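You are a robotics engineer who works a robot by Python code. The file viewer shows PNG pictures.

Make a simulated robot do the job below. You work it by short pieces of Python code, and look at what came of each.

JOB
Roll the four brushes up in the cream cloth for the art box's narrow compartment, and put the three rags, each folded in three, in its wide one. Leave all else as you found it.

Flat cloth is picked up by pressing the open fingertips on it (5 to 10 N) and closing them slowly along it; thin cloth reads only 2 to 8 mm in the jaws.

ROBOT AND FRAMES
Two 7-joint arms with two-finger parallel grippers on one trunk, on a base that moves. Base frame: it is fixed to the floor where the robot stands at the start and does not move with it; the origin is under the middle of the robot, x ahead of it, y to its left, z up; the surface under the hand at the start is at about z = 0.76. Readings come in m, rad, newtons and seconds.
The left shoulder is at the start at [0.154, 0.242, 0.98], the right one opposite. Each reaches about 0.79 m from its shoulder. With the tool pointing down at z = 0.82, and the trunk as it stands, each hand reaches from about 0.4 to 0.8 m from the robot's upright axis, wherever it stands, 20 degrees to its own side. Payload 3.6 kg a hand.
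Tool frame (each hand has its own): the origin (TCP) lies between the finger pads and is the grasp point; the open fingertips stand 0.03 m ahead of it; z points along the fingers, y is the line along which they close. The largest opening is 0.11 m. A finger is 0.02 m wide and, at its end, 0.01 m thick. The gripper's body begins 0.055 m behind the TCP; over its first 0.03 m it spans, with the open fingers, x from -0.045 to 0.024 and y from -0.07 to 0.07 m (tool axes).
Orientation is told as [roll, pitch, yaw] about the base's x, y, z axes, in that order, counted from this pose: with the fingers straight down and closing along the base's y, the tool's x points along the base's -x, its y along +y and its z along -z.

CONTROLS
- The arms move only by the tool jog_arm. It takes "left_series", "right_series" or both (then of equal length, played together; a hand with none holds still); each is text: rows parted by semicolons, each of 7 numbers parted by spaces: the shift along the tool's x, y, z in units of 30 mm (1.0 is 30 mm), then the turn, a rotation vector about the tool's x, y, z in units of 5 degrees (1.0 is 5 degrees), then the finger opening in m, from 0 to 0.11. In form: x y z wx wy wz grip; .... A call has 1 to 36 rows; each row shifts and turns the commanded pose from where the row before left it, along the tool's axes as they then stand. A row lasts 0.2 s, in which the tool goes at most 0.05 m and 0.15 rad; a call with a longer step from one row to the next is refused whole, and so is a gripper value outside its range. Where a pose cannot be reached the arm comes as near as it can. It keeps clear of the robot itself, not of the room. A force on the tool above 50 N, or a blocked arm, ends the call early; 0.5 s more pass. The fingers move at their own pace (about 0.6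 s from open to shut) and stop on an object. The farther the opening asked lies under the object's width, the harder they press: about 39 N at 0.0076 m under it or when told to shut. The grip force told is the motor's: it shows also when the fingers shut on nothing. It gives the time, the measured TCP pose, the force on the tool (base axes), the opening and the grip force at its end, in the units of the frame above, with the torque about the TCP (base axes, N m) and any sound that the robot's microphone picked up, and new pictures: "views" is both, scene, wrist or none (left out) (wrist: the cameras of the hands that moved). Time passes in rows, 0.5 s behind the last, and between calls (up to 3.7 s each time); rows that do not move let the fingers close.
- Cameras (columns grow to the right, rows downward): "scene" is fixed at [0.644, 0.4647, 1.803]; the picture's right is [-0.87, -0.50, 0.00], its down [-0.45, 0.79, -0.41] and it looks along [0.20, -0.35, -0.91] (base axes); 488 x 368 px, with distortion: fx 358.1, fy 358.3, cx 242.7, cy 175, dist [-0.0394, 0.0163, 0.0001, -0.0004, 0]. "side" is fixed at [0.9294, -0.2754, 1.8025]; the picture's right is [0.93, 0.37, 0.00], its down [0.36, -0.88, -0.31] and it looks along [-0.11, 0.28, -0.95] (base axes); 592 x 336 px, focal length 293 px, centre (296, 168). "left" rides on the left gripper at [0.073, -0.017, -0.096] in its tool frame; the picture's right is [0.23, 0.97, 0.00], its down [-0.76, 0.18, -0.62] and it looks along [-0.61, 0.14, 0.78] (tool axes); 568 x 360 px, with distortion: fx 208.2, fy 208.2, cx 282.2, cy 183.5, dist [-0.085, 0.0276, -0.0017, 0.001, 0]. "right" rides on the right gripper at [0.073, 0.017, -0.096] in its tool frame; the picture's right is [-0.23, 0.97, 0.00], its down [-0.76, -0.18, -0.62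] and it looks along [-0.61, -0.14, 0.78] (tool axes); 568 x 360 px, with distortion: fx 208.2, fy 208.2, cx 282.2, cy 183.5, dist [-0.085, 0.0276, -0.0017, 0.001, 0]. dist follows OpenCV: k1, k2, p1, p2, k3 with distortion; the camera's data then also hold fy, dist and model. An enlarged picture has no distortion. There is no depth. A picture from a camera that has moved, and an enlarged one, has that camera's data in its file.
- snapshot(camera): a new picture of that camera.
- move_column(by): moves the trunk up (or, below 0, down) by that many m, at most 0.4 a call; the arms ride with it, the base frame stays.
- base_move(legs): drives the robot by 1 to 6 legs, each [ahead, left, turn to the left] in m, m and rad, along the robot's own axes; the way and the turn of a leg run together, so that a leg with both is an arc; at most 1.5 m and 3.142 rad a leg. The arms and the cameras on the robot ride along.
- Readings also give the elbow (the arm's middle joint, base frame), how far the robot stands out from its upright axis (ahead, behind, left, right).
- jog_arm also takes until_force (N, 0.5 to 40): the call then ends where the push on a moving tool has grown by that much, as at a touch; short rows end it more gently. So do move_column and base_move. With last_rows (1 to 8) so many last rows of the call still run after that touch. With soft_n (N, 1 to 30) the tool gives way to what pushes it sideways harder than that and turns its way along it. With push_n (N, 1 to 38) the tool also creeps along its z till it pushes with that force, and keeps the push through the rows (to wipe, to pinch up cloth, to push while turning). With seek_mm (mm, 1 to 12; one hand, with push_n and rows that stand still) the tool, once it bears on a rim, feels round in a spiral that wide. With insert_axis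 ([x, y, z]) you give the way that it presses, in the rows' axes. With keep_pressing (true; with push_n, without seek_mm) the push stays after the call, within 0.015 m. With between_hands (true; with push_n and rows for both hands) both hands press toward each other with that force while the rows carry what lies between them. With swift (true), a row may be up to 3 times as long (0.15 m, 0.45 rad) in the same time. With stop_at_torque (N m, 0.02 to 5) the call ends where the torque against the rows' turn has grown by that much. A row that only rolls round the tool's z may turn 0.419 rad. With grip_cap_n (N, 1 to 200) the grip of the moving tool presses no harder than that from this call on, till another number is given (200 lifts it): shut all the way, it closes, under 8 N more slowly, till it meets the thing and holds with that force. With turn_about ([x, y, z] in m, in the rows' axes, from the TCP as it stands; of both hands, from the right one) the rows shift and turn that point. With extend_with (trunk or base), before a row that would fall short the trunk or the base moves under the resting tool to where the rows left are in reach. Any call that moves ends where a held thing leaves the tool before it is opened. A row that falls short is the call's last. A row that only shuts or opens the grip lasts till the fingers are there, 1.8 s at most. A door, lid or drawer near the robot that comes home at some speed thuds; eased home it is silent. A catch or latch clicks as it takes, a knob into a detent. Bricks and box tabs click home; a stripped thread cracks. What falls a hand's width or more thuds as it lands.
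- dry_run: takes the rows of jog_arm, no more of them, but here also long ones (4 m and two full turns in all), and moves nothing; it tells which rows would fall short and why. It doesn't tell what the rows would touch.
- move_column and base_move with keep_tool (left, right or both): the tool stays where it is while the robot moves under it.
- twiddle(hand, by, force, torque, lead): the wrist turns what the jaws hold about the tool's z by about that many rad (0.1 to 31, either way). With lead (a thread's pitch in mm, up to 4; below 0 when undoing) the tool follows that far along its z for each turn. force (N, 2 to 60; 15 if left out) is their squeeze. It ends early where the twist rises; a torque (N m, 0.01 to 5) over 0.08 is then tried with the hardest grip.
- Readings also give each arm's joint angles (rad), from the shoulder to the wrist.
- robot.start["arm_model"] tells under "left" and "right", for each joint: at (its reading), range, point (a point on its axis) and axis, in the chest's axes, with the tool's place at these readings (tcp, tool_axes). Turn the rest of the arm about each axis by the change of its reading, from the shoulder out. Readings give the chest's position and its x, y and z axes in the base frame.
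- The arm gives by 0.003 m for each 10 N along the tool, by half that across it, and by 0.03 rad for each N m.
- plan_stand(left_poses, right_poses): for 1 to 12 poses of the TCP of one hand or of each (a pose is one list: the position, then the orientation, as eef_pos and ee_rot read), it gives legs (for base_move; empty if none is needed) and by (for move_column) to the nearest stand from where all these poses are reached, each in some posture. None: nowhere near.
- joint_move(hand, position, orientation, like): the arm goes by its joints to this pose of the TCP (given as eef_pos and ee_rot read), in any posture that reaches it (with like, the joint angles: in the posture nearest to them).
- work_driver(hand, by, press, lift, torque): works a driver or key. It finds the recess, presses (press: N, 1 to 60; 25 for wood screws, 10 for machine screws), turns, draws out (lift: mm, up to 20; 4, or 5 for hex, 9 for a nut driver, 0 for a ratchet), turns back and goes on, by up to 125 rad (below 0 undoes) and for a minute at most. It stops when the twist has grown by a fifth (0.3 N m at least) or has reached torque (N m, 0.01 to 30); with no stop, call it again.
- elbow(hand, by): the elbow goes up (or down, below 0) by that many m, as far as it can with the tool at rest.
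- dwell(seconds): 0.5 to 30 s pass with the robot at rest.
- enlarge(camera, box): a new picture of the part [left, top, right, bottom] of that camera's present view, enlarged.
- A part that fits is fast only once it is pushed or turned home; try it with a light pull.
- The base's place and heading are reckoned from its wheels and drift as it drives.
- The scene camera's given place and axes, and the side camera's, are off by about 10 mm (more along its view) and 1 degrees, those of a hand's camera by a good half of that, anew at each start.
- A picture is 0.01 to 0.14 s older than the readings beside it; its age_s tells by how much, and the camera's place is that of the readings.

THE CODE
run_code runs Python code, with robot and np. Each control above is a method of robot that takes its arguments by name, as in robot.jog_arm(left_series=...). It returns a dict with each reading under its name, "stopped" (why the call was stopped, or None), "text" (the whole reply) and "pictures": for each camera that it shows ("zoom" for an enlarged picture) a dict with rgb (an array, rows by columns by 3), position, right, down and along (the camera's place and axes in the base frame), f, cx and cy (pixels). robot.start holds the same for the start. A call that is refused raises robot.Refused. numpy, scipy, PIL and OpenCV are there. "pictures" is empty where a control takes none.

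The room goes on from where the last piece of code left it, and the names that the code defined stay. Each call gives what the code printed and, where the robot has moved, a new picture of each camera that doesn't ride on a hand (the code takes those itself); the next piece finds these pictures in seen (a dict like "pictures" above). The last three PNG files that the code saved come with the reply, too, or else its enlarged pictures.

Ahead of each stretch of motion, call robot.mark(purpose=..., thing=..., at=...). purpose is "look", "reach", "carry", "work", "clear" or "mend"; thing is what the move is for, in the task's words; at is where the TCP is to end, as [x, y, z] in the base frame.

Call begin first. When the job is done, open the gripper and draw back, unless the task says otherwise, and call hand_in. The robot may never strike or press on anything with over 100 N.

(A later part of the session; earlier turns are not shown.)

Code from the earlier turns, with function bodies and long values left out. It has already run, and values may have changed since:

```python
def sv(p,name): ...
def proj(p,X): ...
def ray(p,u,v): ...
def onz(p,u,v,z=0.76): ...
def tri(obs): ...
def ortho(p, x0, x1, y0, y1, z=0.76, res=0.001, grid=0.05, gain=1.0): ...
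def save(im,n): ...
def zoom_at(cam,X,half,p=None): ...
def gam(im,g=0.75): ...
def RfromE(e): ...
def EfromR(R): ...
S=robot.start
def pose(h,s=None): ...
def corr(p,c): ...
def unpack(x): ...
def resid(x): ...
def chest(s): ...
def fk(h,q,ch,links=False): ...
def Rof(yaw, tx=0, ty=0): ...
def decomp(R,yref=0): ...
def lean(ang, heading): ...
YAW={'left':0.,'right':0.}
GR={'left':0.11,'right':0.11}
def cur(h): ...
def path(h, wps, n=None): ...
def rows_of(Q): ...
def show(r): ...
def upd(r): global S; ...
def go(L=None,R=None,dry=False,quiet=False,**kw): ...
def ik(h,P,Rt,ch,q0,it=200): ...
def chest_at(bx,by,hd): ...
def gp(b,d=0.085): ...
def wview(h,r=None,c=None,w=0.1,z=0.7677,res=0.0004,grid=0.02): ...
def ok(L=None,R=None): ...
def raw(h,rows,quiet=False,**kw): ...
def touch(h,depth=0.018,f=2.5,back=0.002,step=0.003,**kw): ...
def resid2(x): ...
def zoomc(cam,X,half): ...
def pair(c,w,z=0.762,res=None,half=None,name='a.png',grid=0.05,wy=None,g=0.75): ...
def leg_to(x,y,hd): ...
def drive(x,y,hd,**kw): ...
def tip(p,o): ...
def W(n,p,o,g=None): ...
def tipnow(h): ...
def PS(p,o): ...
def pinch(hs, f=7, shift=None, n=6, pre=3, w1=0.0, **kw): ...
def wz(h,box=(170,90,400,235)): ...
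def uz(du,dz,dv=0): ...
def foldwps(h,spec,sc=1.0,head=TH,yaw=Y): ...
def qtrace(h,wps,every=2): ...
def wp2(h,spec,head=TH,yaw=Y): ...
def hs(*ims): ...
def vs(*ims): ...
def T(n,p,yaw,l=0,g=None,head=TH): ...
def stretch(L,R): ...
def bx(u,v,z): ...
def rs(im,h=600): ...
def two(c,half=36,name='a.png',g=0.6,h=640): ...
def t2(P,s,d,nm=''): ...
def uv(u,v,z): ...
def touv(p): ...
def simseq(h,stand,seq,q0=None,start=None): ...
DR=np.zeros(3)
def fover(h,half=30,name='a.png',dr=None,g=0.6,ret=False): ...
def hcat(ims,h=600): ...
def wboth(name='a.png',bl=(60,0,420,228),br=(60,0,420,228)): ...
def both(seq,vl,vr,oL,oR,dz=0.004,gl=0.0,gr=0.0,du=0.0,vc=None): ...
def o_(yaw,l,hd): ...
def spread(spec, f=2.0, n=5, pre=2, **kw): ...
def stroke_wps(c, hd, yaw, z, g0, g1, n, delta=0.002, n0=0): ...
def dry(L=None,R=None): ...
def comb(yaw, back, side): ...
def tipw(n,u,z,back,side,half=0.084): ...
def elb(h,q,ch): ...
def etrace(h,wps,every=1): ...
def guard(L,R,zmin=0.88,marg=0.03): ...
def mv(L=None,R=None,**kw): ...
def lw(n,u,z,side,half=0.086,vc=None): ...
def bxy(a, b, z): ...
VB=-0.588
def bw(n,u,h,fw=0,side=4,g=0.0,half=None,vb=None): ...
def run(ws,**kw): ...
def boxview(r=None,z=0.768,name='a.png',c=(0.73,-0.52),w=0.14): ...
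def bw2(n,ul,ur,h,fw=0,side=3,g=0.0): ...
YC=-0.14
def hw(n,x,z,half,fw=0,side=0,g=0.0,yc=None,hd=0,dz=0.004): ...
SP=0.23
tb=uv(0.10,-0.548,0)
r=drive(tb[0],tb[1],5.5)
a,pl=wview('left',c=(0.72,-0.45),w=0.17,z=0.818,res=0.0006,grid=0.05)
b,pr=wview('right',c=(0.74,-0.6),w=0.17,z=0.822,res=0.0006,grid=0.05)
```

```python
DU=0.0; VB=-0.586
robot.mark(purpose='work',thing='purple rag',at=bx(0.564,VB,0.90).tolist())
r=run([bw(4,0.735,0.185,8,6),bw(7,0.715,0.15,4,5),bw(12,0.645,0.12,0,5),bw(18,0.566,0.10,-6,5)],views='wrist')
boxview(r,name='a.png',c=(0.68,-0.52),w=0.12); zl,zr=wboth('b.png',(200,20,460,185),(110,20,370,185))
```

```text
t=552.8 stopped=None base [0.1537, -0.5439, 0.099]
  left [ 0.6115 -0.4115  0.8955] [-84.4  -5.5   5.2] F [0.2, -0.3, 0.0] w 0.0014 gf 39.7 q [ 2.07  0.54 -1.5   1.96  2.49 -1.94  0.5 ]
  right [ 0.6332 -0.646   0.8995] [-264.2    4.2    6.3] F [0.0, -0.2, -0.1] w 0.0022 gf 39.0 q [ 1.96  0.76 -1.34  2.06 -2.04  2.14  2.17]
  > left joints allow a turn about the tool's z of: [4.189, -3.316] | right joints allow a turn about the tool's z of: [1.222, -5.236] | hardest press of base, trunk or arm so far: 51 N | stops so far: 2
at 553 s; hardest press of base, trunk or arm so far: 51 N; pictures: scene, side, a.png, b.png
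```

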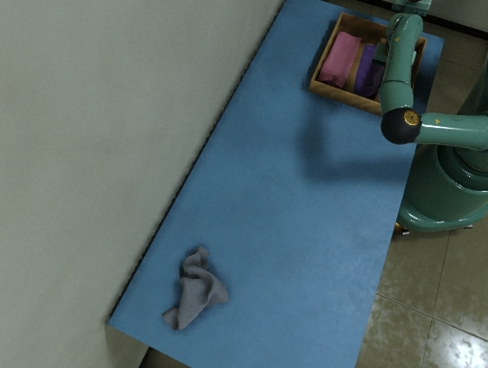

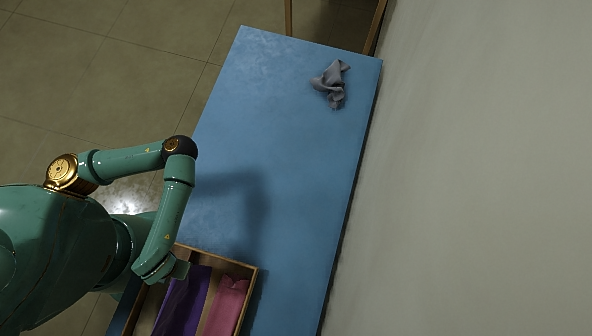

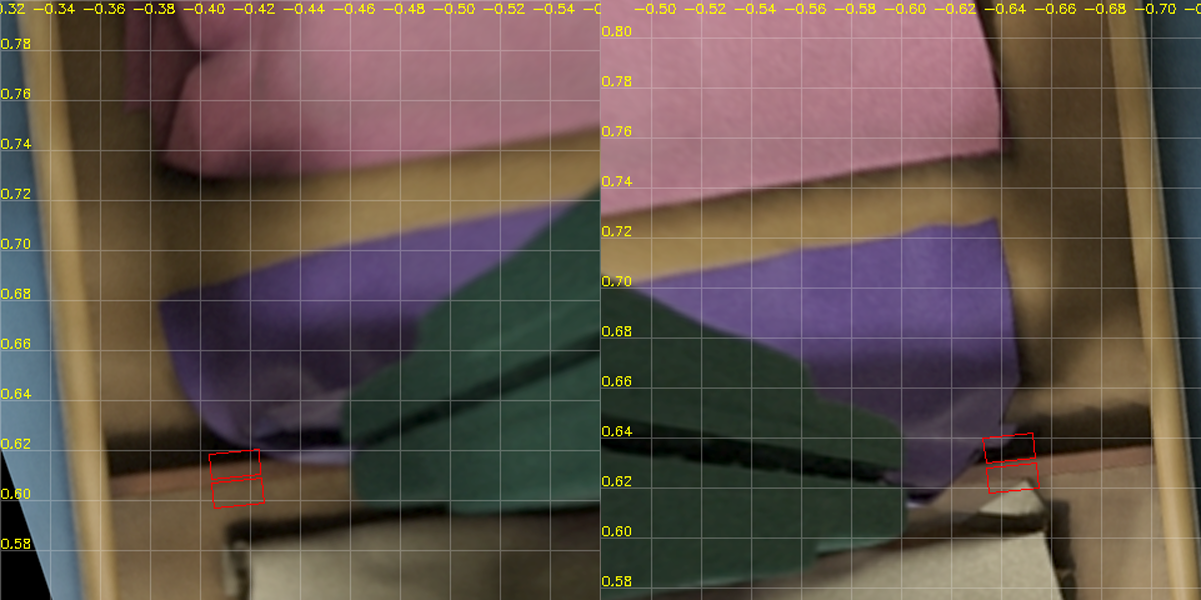

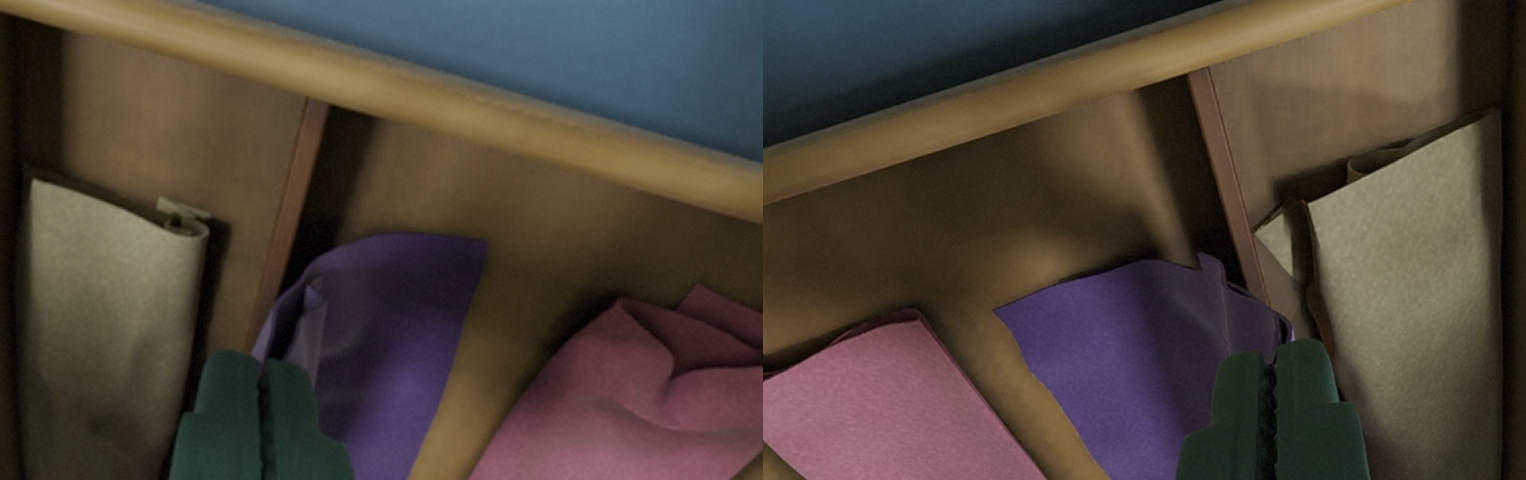

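```python
robot.mark(purpose='work',thing='purple rag',at=bx(0.64,VB,0.812).tolist())
r=run([bw2(3,0.580,0.580,0.076,-8,4),bw2(5,0.587,0.587,0.063,-10,4),bw2(8,0.609,0.612,0.052,-11),bw2(11,0.628,0.633,0.035,-13),bw2(14,0.638,0.645,0.016,-14)],views='wrist')
zl,zr=wboth('a.png',(170,60,410,215),(170,60,410,215)); H=two(bx(0.62,-0.48,0.785),36,'b.png',g=0.5)
```

```text
t=556.2 stopped=None base [0.1537, -0.5439, 0.099]
  left [ 0.6865 -0.4056  0.8109] [-84.7  -4.4  13.7] F [0.2, -0.1, 0.0] w 0.0014 gf 39.1 q [ 1.85  0.4  -1.52  1.53  2.43 -2.02  0.23]
  right [ 0.717  -0.6372  0.8148] [-264.8    2.1   14.2] F [0.1, -0.2, -0.1] w 0.0022 gf 38.6 q [ 1.85  0.6  -1.51  1.6  -2.08  2.06  1.9 ]
  > left joints allow a turn about the tool's z of: [3.84, -3.316] | right joints allow a turn about the tool's z of: [1.571, -4.887] | hardest press of base, trunk or arm so far: 51 N | stops so far: 2
at 556 s; hardest press of base, trunk or arm so far: 51 N; pictures: scene, side, a.png, b.png
```

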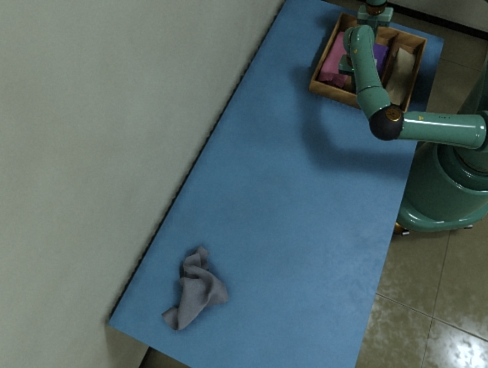

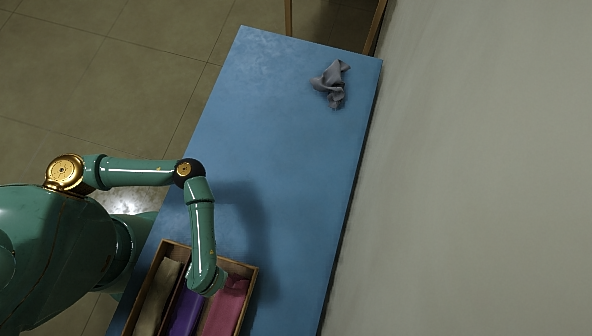

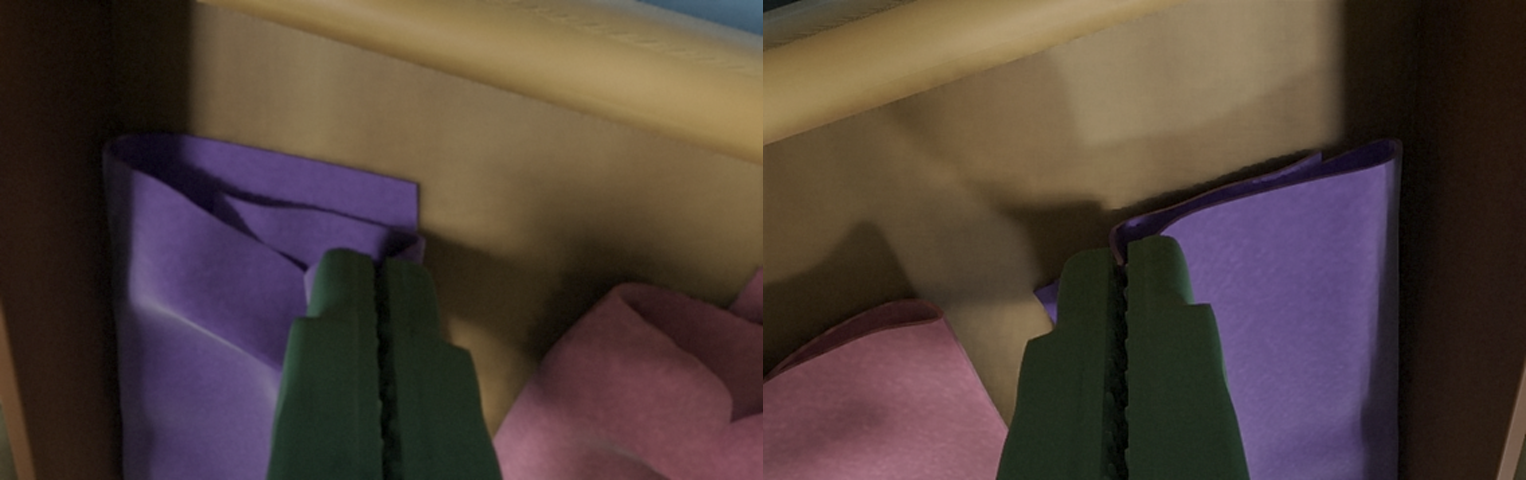

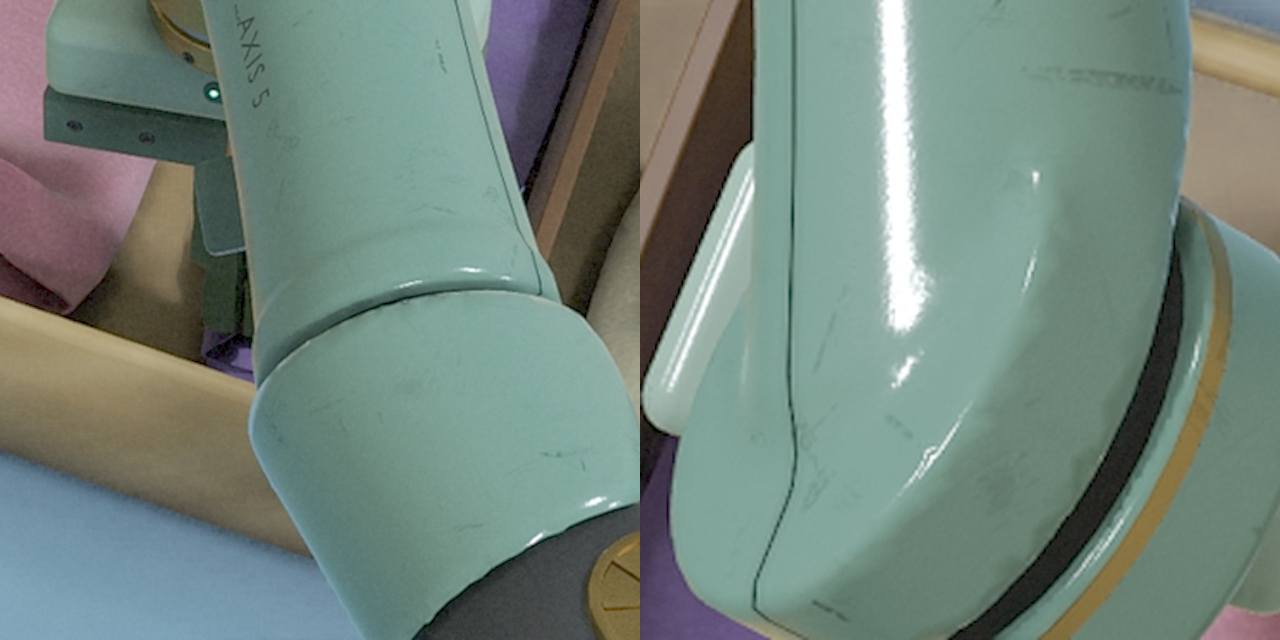

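```python
print(DU,VB,SP,YAW,GR)
print(tipnow('left'),tipnow('right'))
```

```text
0.0 -0.586 0.23 {'left': np.float64(-84.66467262419602), 'right': np.float64(-264.76260904114724)} {'left': 0.0, 'right': 0.0}
[ 0.6794 -0.4079  0.7818] [ 0.7097 -0.6361  0.7857]
at 556 s; hardest press of base, trunk or arm so far: 51 N; pictures: none, as the robot has not moved
```

```python
robot.mark(purpose="clear",thing="purple rag",at=[0.72,-0.41,0.876])
r=run([bw2(1,0.639,0.646,0.016,-14,3,0.016),bw2(2,0.641,0.648,0.016,-14,3,0.016),bw2(5,0.663,0.670,0.020,-14,3,0.016),bw2(8,0.672,0.676,0.06,-10,3,0.02),bw2(11,0.66,0.66,0.11,0,0,0.03)],views='wrist')
boxview(r,name='a.png',c=(0.72,-0.52))
pair((0.72,-0.52),0.2,z=0.775,name='b.png')
```

```text
t=559.4 stopped=None base [0.1537, -0.5439, 0.099]
  left [ 0.7033 -0.4052  0.9058] [-84.4   0.2   0.3] F [0.1, 0.2, -0.2] w 0.0284 gf 0.1 q [ 2.08  0.4  -1.52  1.61  2.44 -2.08  0.35]
  right [ 0.7246 -0.6344  0.9099] [-264.3   -0.3   -0.1] F [-0.2, -0.1, -0.2] w 0.0311 gf 0.0 q [ 2.07  0.61 -1.49  1.72 -2.16  2.13  1.96]
  > left joints allow a turn about the tool's z of: [3.84, -3.316] | right joints allow a turn about the tool's z of: [1.396, -5.061] | hardest press of base, trunk or arm so far: 51 N | stops so far: 2
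at 559 s; hardest press of base, trunk or arm so far: 51 N; pictures: scene, side, a.png, b.png
```

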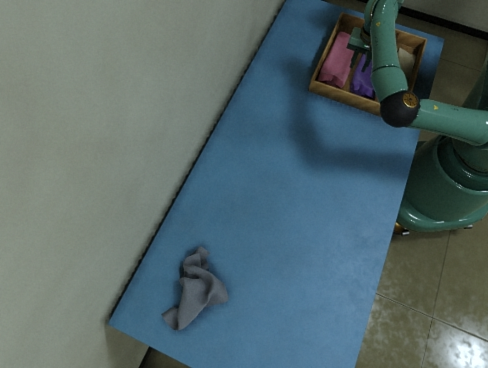

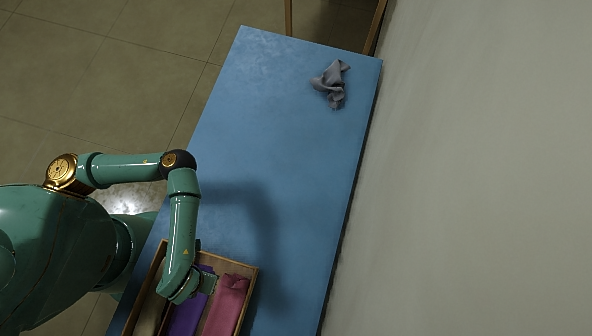

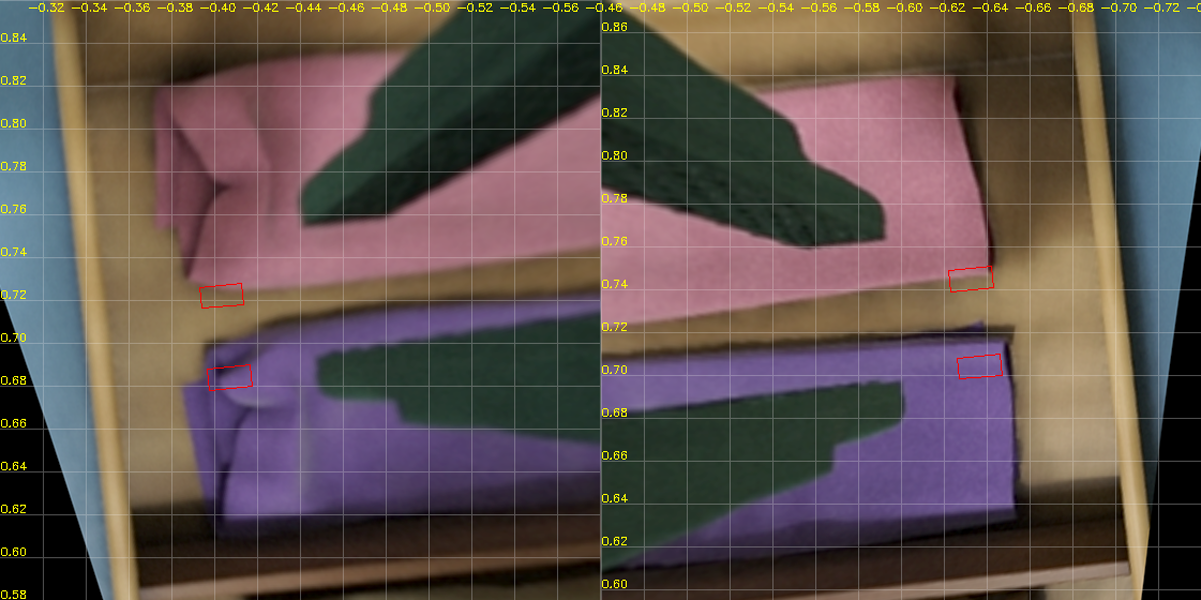

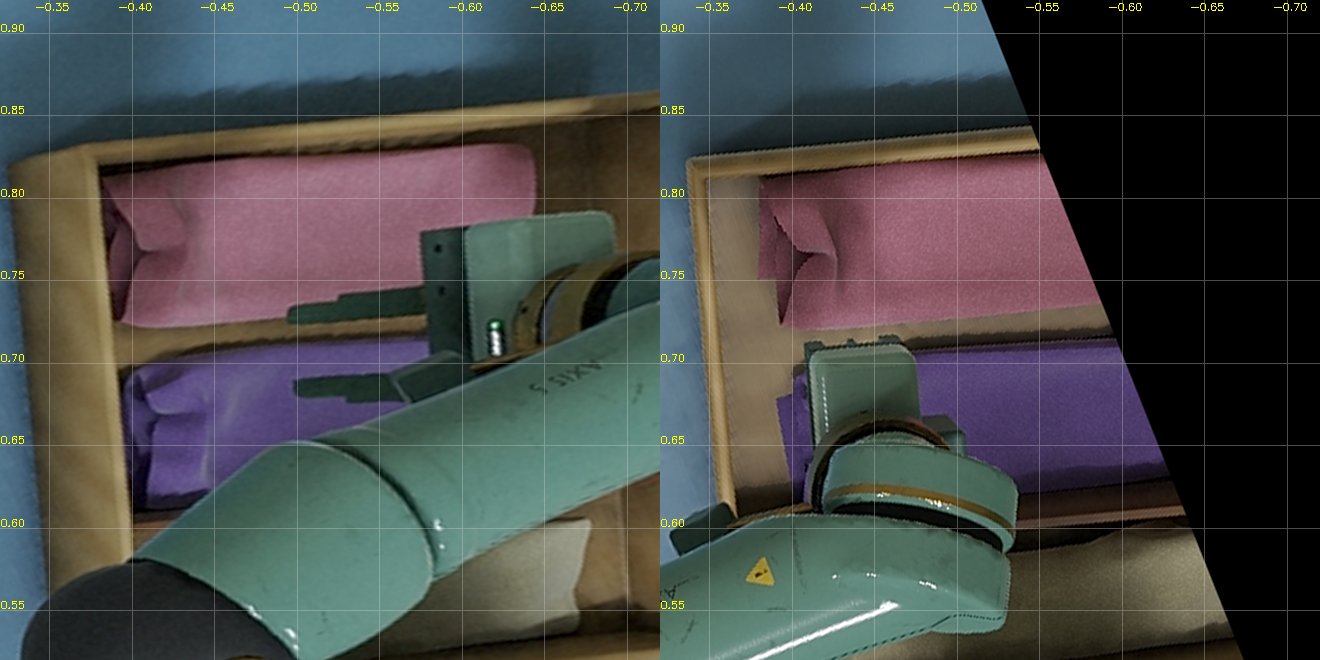

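```python
zl,zr=wboth('a.png',(120,20,400,200),(150,20,430,200))
two([0.70,-0.42,0.775],30,'b.png')
print(robot.snapshot(camera='left')['pictures']['left']['rgb'].shape)
```

```text
(360, 568, 3)
at 559 s; hardest press of base, trunk or arm so far: 51 N; pictures: a.png, b.png
```

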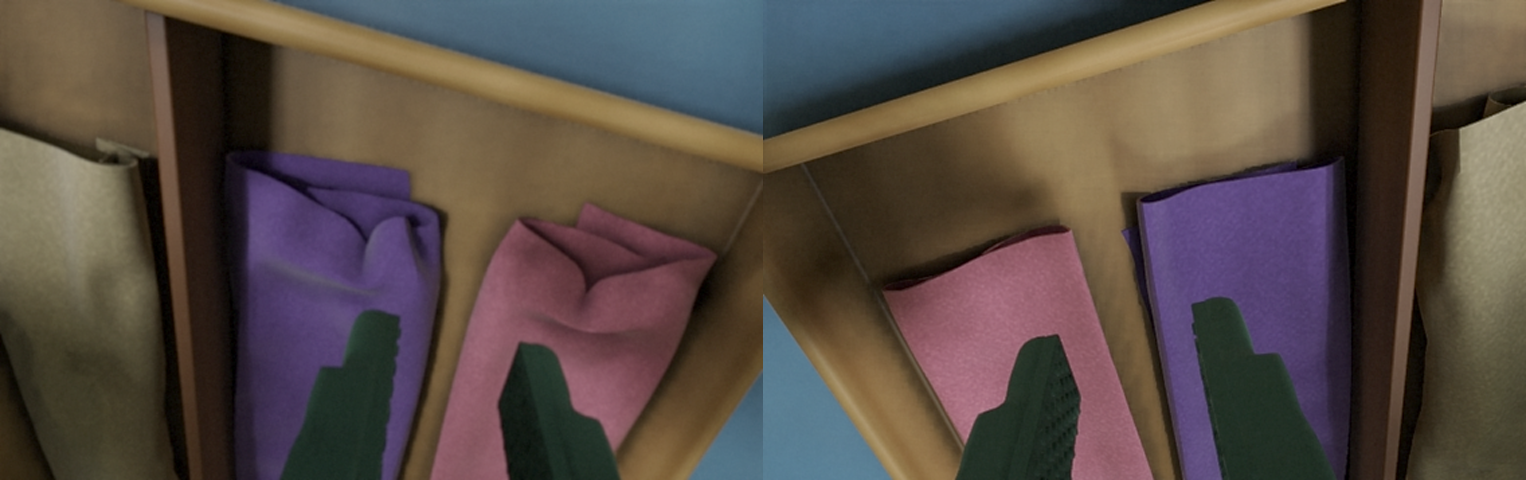

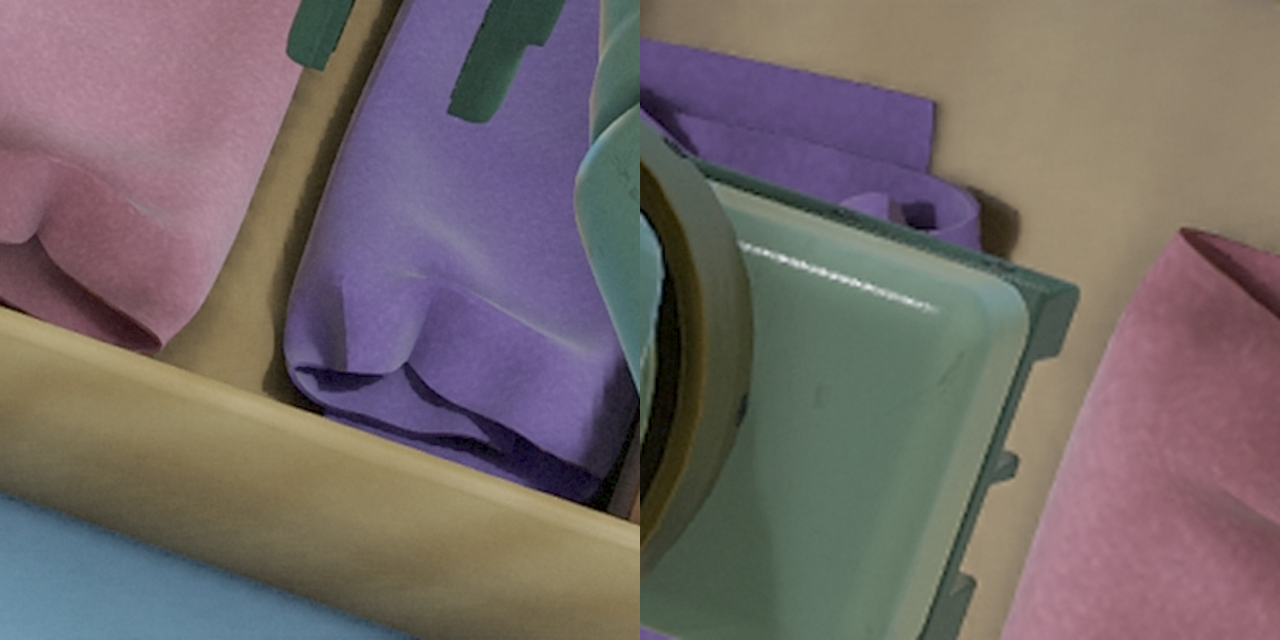

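```python
zl=robot.enlarge(camera='left',box=[160,55,400,175])['pictures']['zoom']
print(zl['rgb'].shape)
zs=zoomc('scene',[0.725,-0.42,0.78],30)
print(zs['rgb'].shape)
save(gam(zl['rgb'],0.6),'a.png'); save(gam(zs['rgb'],0.6),'b.png')
```

```text
(357, 568, 3)
(372, 488, 3)
at 559 s; hardest press of base, trunk or arm so far: 51 N; pictures: a.png, b.png
```

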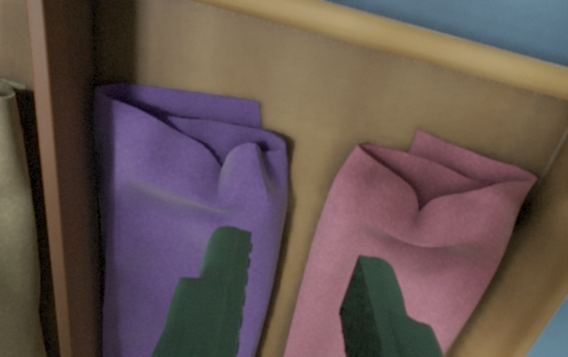

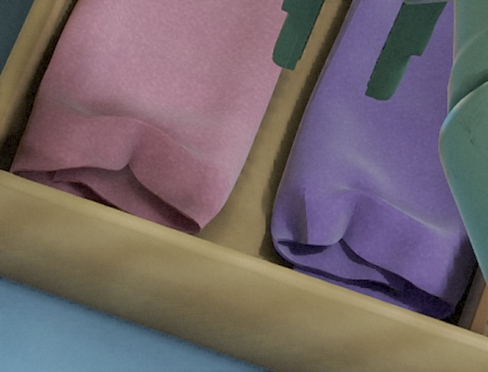

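```python
for nm,a,b in [('pink pucker',(421,209),(129,165)),('purple pucker',(221,166),(341,239)),('pink near corner',(360,145),(199,233)),('purple F2 corner',(100,92),(449,318)),('purple mid edge',(165,117),(388,272))]:
    X,e=tri([(zl,*a),(zs,*b)]); print(nm,X.round(4),touv(X).round(4),np.round(e,4))
```

```text
pink pucker [ 0.766  -0.4004  0.7854] [ 0.7241 -0.472 ] [0.0012 0.0012]
purple pucker [ 0.6698 -0.4156  0.7759] [ 0.6269 -0.4779] [0.0012 0.0012]
pink near corner [ 0.7259 -0.3833  0.7831] [ 0.6858 -0.4511] [0.0021 0.0021]
purple F2 corner [ 0.6123 -0.403   0.7713] [ 0.5709 -0.4598] [0.0004 0.0004]
purple mid edge [ 0.6442 -0.3988  0.7882] [ 0.603  -0.4587] [0.0002 0.0002]
at 559 s; hardest press of base, trunk or arm so far: 51 N; pictures: none, as the robot has not moved
```

```python
PG=two([0.805,0.435,0.775],50,'a.png',g=0.55,h=640)
pair((0.805,0.435),0.14,z=0.762,name='b.png',grid=0.02,g=0.6)
```

```text
at 559 s; hardest press of base, trunk or arm so far: 51 N; pictures: a.png, b.png
```

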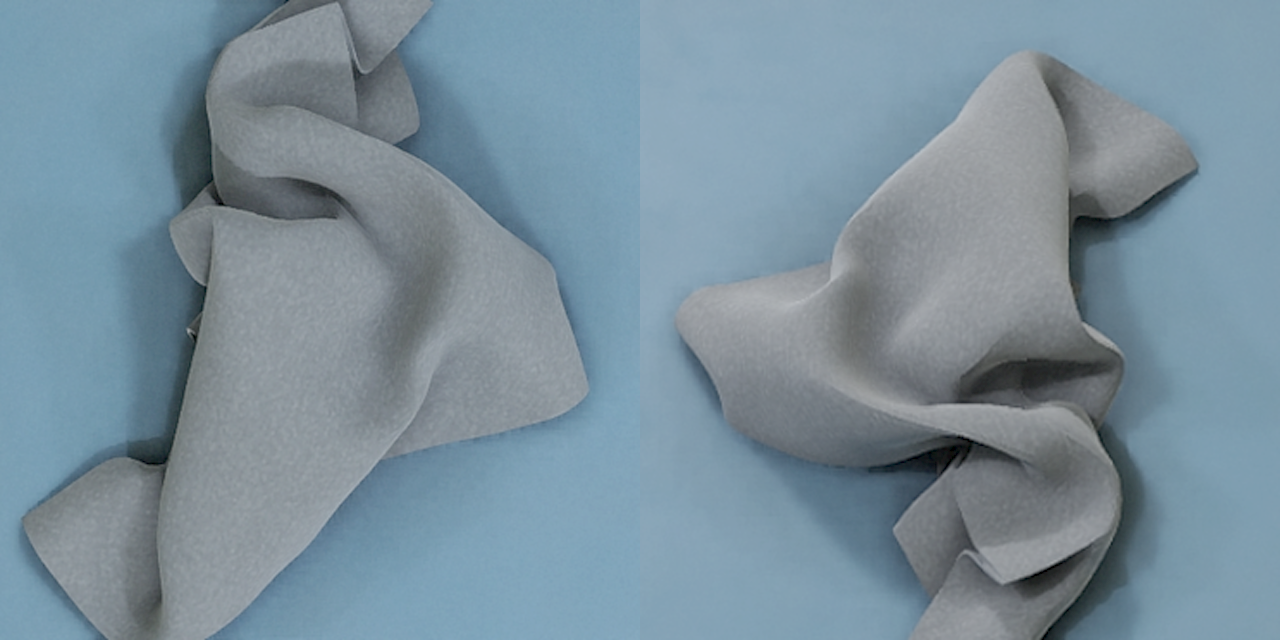

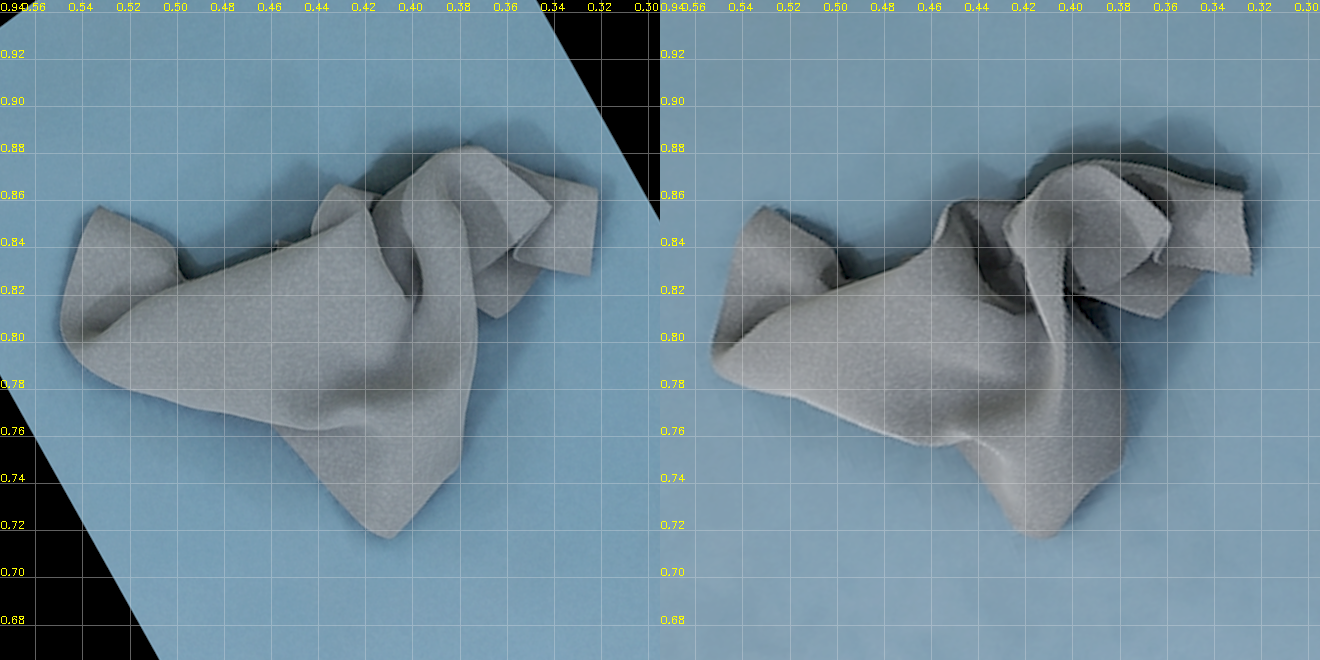

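```python
PA=two([0.835,0.52,0.765],20,'a.png',g=0.55,h=640)
PB=two([0.845,0.355,0.77],24,'b.png',g=0.55,h=640)
PC=two([0.835,0.45,0.775],24,'c.png',g=0.45,h=640)
```

```text
at 559 s; hardest press of base, trunk or arm so far: 51 N; pictures: a.png, b.png, c.png
```

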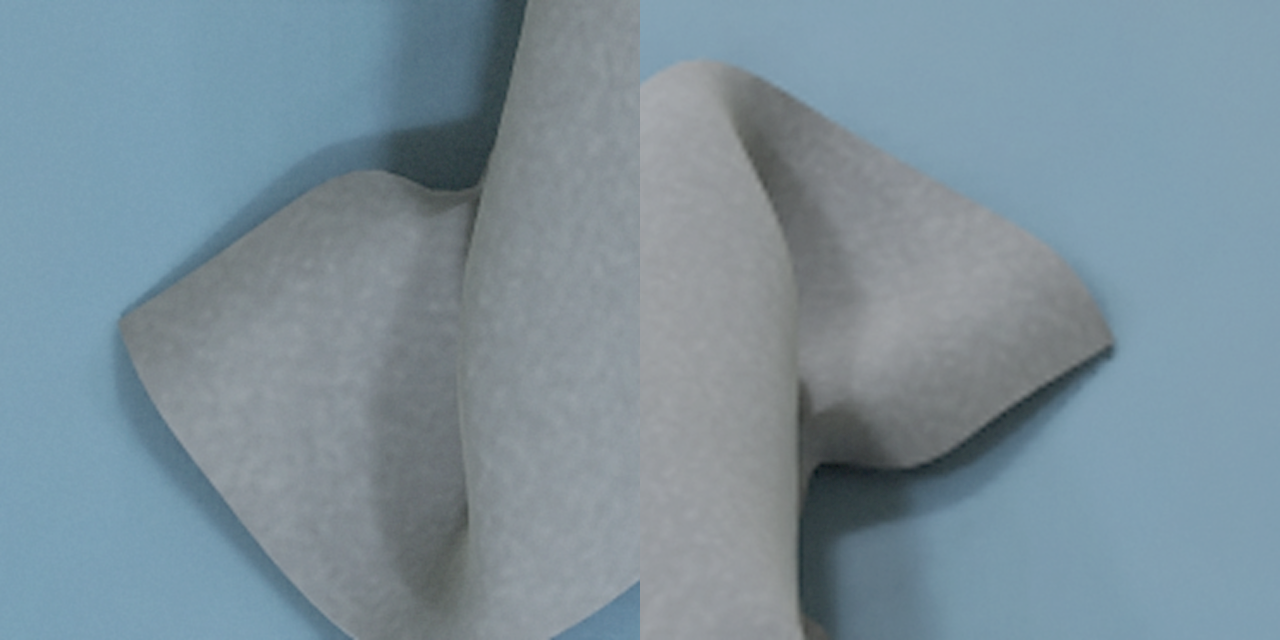

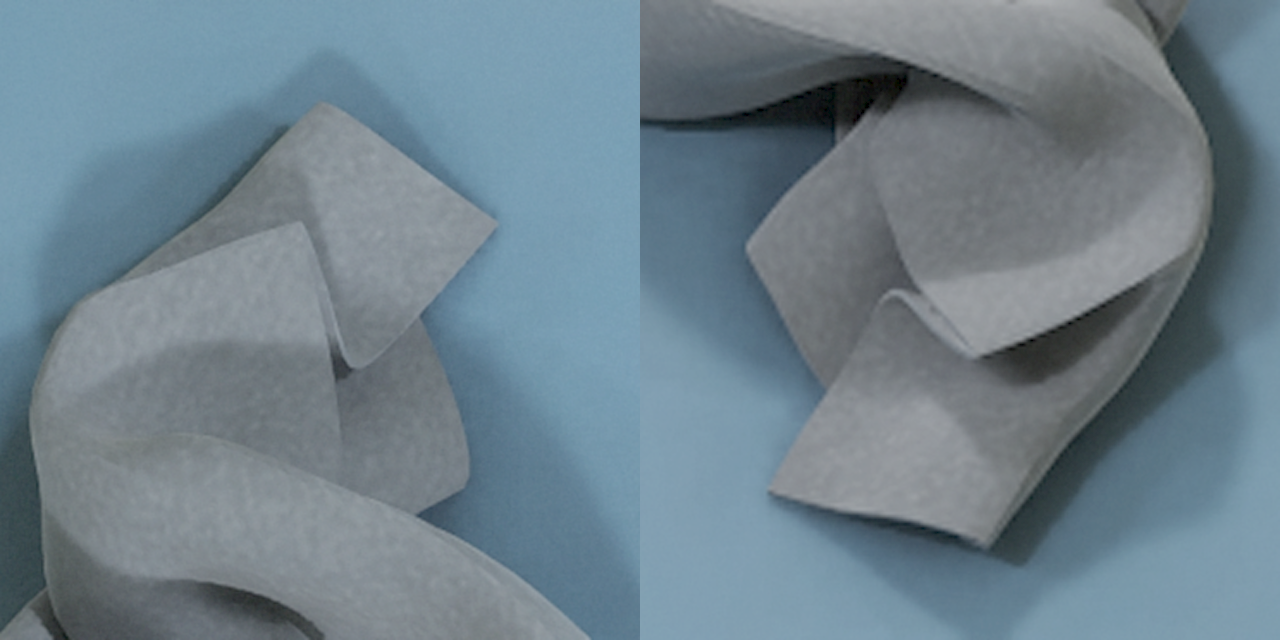

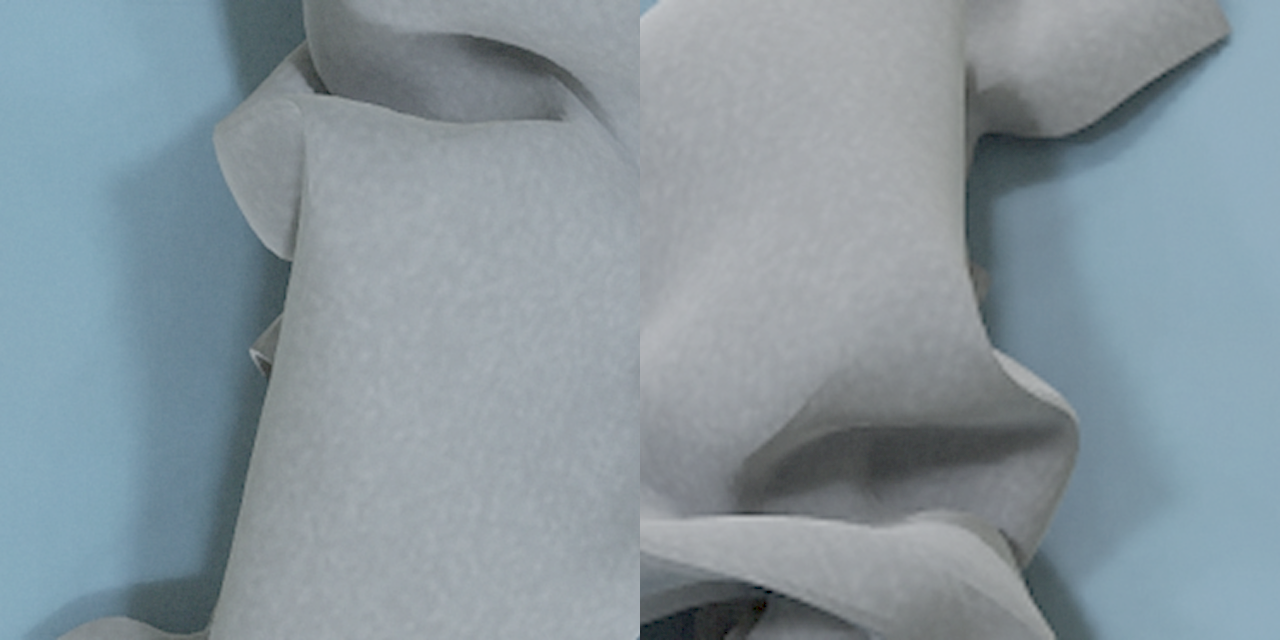

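```python
PE=two([0.74,0.415,0.765],22,'a.png',g=0.55,h=640)
PF=two([0.785,0.50,0.77],24,'b.png',g=0.55,h=640)
PH=two([0.80,0.39,0.78],22,'c.png',g=0.45,h=640)
```

```text
at 559 s; hardest press of base, trunk or arm so far: 51 N; pictures: a.png, b.png, c.png
```

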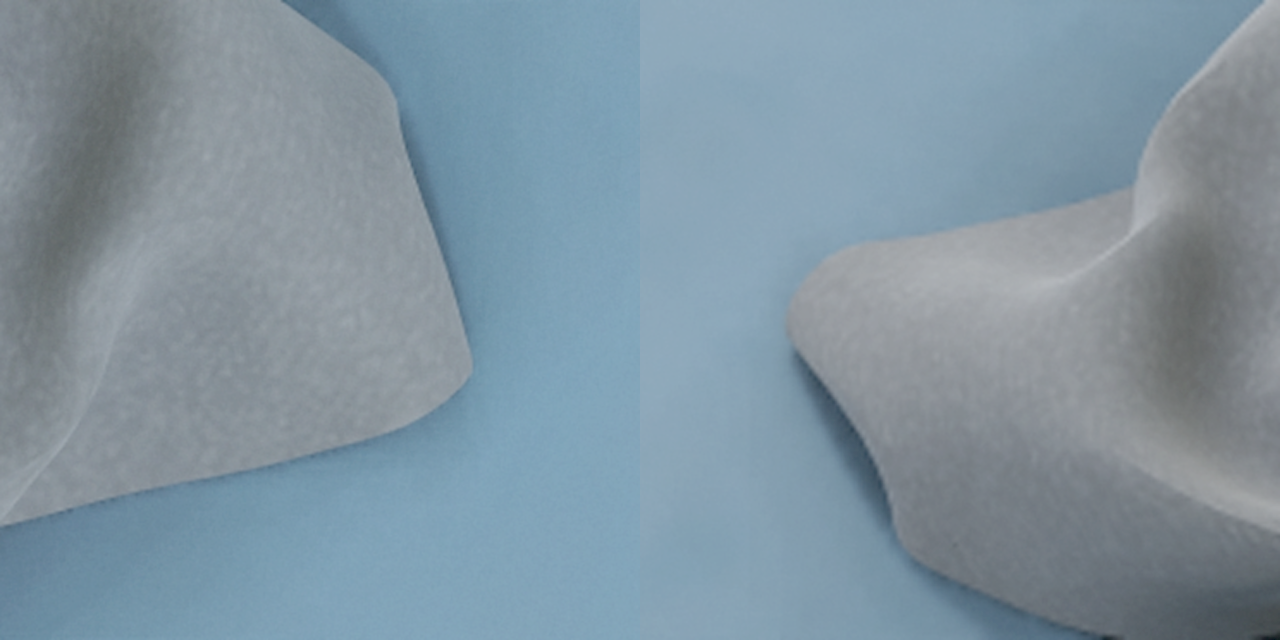

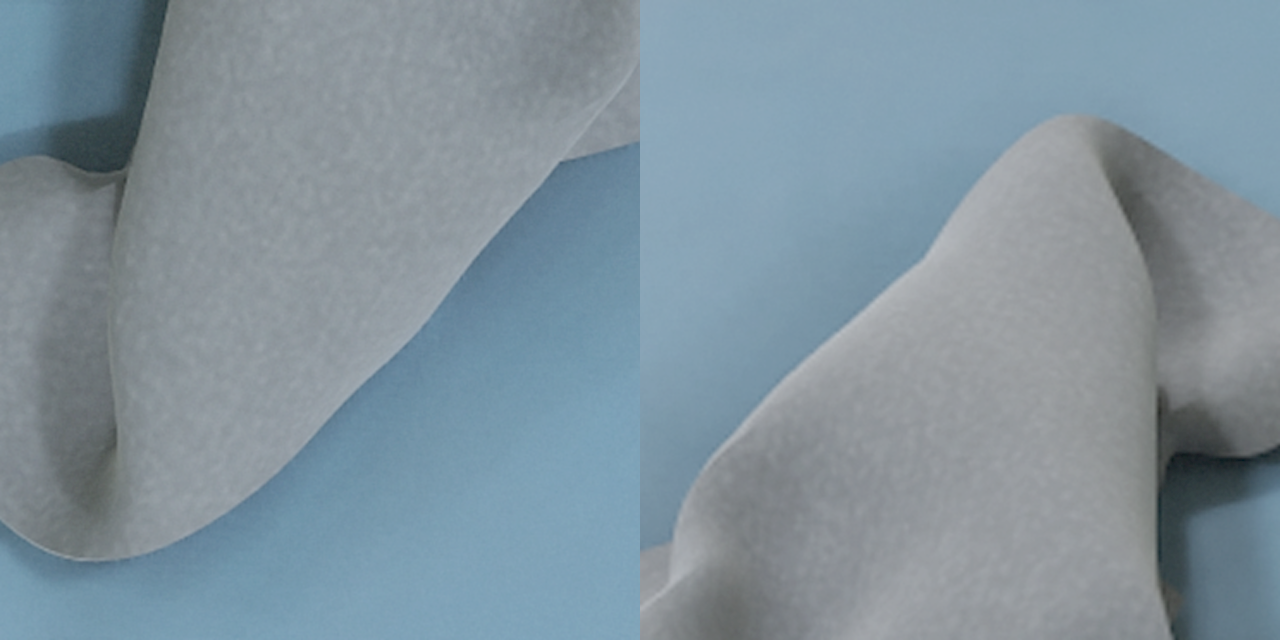

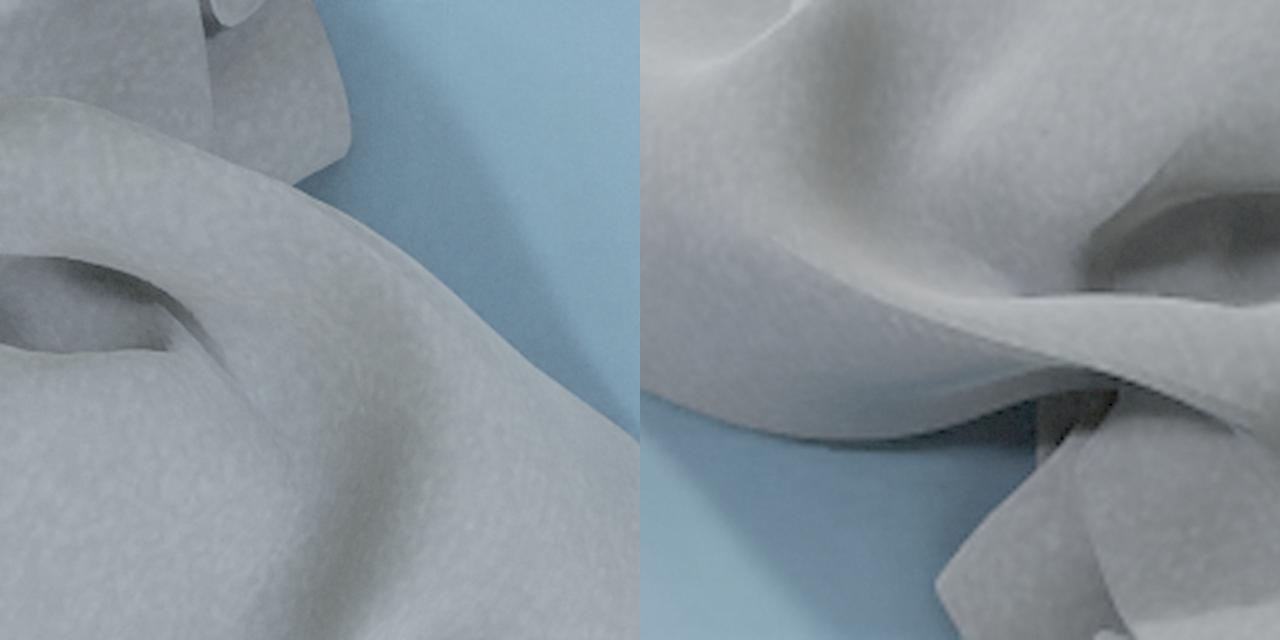

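```python
print(DR)
print(leg_to(0.10,0.20,-12))
print(S['text'] if 'text' in S else S.keys())
A0=t2(PA,(121,319),(1114,345),'A'); e1=t2(PA,(160,412),(1040,243),'edge1 bend'); e2=t2(PA,(335,178),(945,452),'edge2 bend')
```

```text
[0. 0. 0.]
[-0.09505158469219602, 0.7427430372856932, -0.3084395102393196]
time_s: 559.4
left_eef_pos: [0.7033, -0.4052, 0.9058]
left_ee_rot: [-0.005, 0.004, -1.473]
left_contact_force: [0.1, 0.2, -0.2]
left_moment: [-0.02, 0.02, 0.0]
left_gripper_width: 0.0284
left_grasp_force: 0.1
left_joint angles: [2.084, 0.396, -1.52, 1.606, 2.436, -2.075, 0.353]
left_elbow: [0.5528, -0.161, 1.0609]
right_eef_pos: [0.7246, -0.6344, 0.9099]
right_ee_rot: [-0.002, 0.005, 1.67]
right_contact_force: [-0.2, -0.1, -0.2]
right_moment: [0.01, -0.01, -0.03]
right_gripper_width: 0.0311
right_grasp_force: 0.0
right_joint angles: [2.073, 0.611, -1.491, 1.723, -2.159, 2.135, 1.963]
right_elbow: [0.6011, -0.8919, 1.054]
left joints allow a turn about the tool's z of: [3.84, -3.316]
right joints allow a turn about the tool's z of: [1.396, -5.061]
trunk travel left (down, up): [-0.129, 0.634]
robot x, y, heading: [0.1537, -0.5439, 0.099]
stands out: [0.62, 0.32, 0.4, 0.46]
chest position: [0.2759, -0.5258, 1.0158]
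chest axes: [[0.9356, 0.0946, -0.3401], [-0.1006, 0.9949, 0.0], [0.3384, 0.0342, 0.9404]]
hardest press of base, trunk or arm so far: 51 N
stops so far: 2
A [0.8584 0.5332 0.7578] [0.0001 0.0001]
edge1 bend [0.8451 0.5391 0.7661] [0.0008 0.0008]
edge2 bend [0.8427 0.5048 0.7623] [0. 0.]
at 559 s; hardest press of base, trunk or arm so far: 51 N; pictures: none, as the robot has not moved
```

```python
robot.mark(purpose="reach",thing="grey rag",at=[0.83,0.53,0.79])
r=drive(0.10,0.20,-12)
print(tipnow('left'),tipnow('right'),YAW)
```

```text
t=563.8 stopped=None base [0.1154, 0.2023, -0.232]
  left [0.6742 0.1489 0.9058] [-103.6    0.1    0.3] F [-0.2, -0.1, -0.1] w 0.0284 gf 0.1 q [ 2.08  0.39 -1.52  1.61  2.44 -2.08  0.35]
  right [ 0.6193 -0.0741  0.9098] [-283.5   -0.3   -0. ] F [0.1, 0.0, -0.1] w 0.0311 gf 0.0 q [ 2.07  0.61 -1.49  1.72 -2.16  2.13  1.96]
  > hardest press of base, trunk or arm so far: 51 N | stops so far: 2
[0.6741 0.149  0.8758] [ 0.6193 -0.0743  0.8798] {'left': np.float64(-103.59062611989371), 'right': np.float64(-283.5098478704452)}
at 564 s; hardest press of base, trunk or arm so far: 51 N; pictures: scene, side
```

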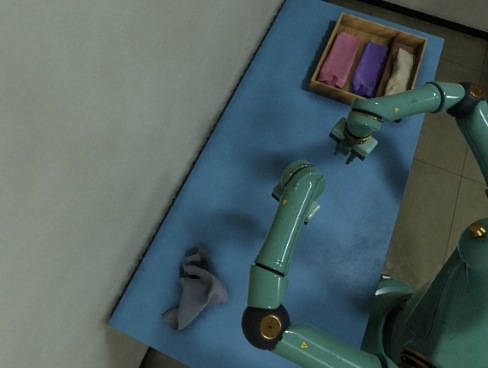

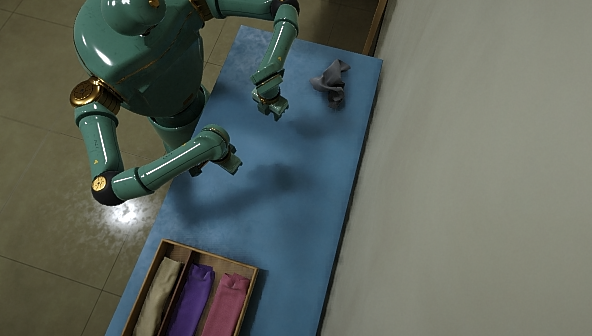

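```python
robot.mark(purpose="reach",thing="grey rag",at=[0.833,0.535,0.79])
oA=(-103,0,0)
r=mv(L=[W(6,[0.76,0.37,0.875],oA,0.034),W(10,[0.822,0.51,0.85],oA,0.034),W(13,[0.833,0.535,0.80],oA,0.034)],views='wrist')
im,p=wview('left',r,c=(0.835,0.525),w=0.07,z=0.764,res=0.0002,grid=0.01)
save(hcat([im,wz('left')],700),'a.png')
fover('left',24,'b.png');
```

```text
t=566.8 stopped=None base [0.1153, 0.2021, -0.232]
  left [0.8329 0.5355 0.8303] [-102.8   -0.    -0.1] F [-0.1, 0.3, 0.0] w 0.0343 gf 0.0 q [ 1.77  0.98 -1.27  1.09  2.13 -2.09 -0.76]
  right [ 0.6192 -0.0744  0.9098] [-283.5   -0.3   -0. ] F [0.1, 0.0, -0.1] w 0.0311 gf 0.2 q [ 2.07  0.61 -1.49  1.72 -2.16  2.13  1.96]
  > left joints allow a turn about the tool's z of: [2.618, -4.014] | hardest press of base, trunk or arm so far: 51 N | stops so far: 2
at 567 s; hardest press of base, trunk or arm so far: 51 N; pictures: scene, side, a.png, b.png
```

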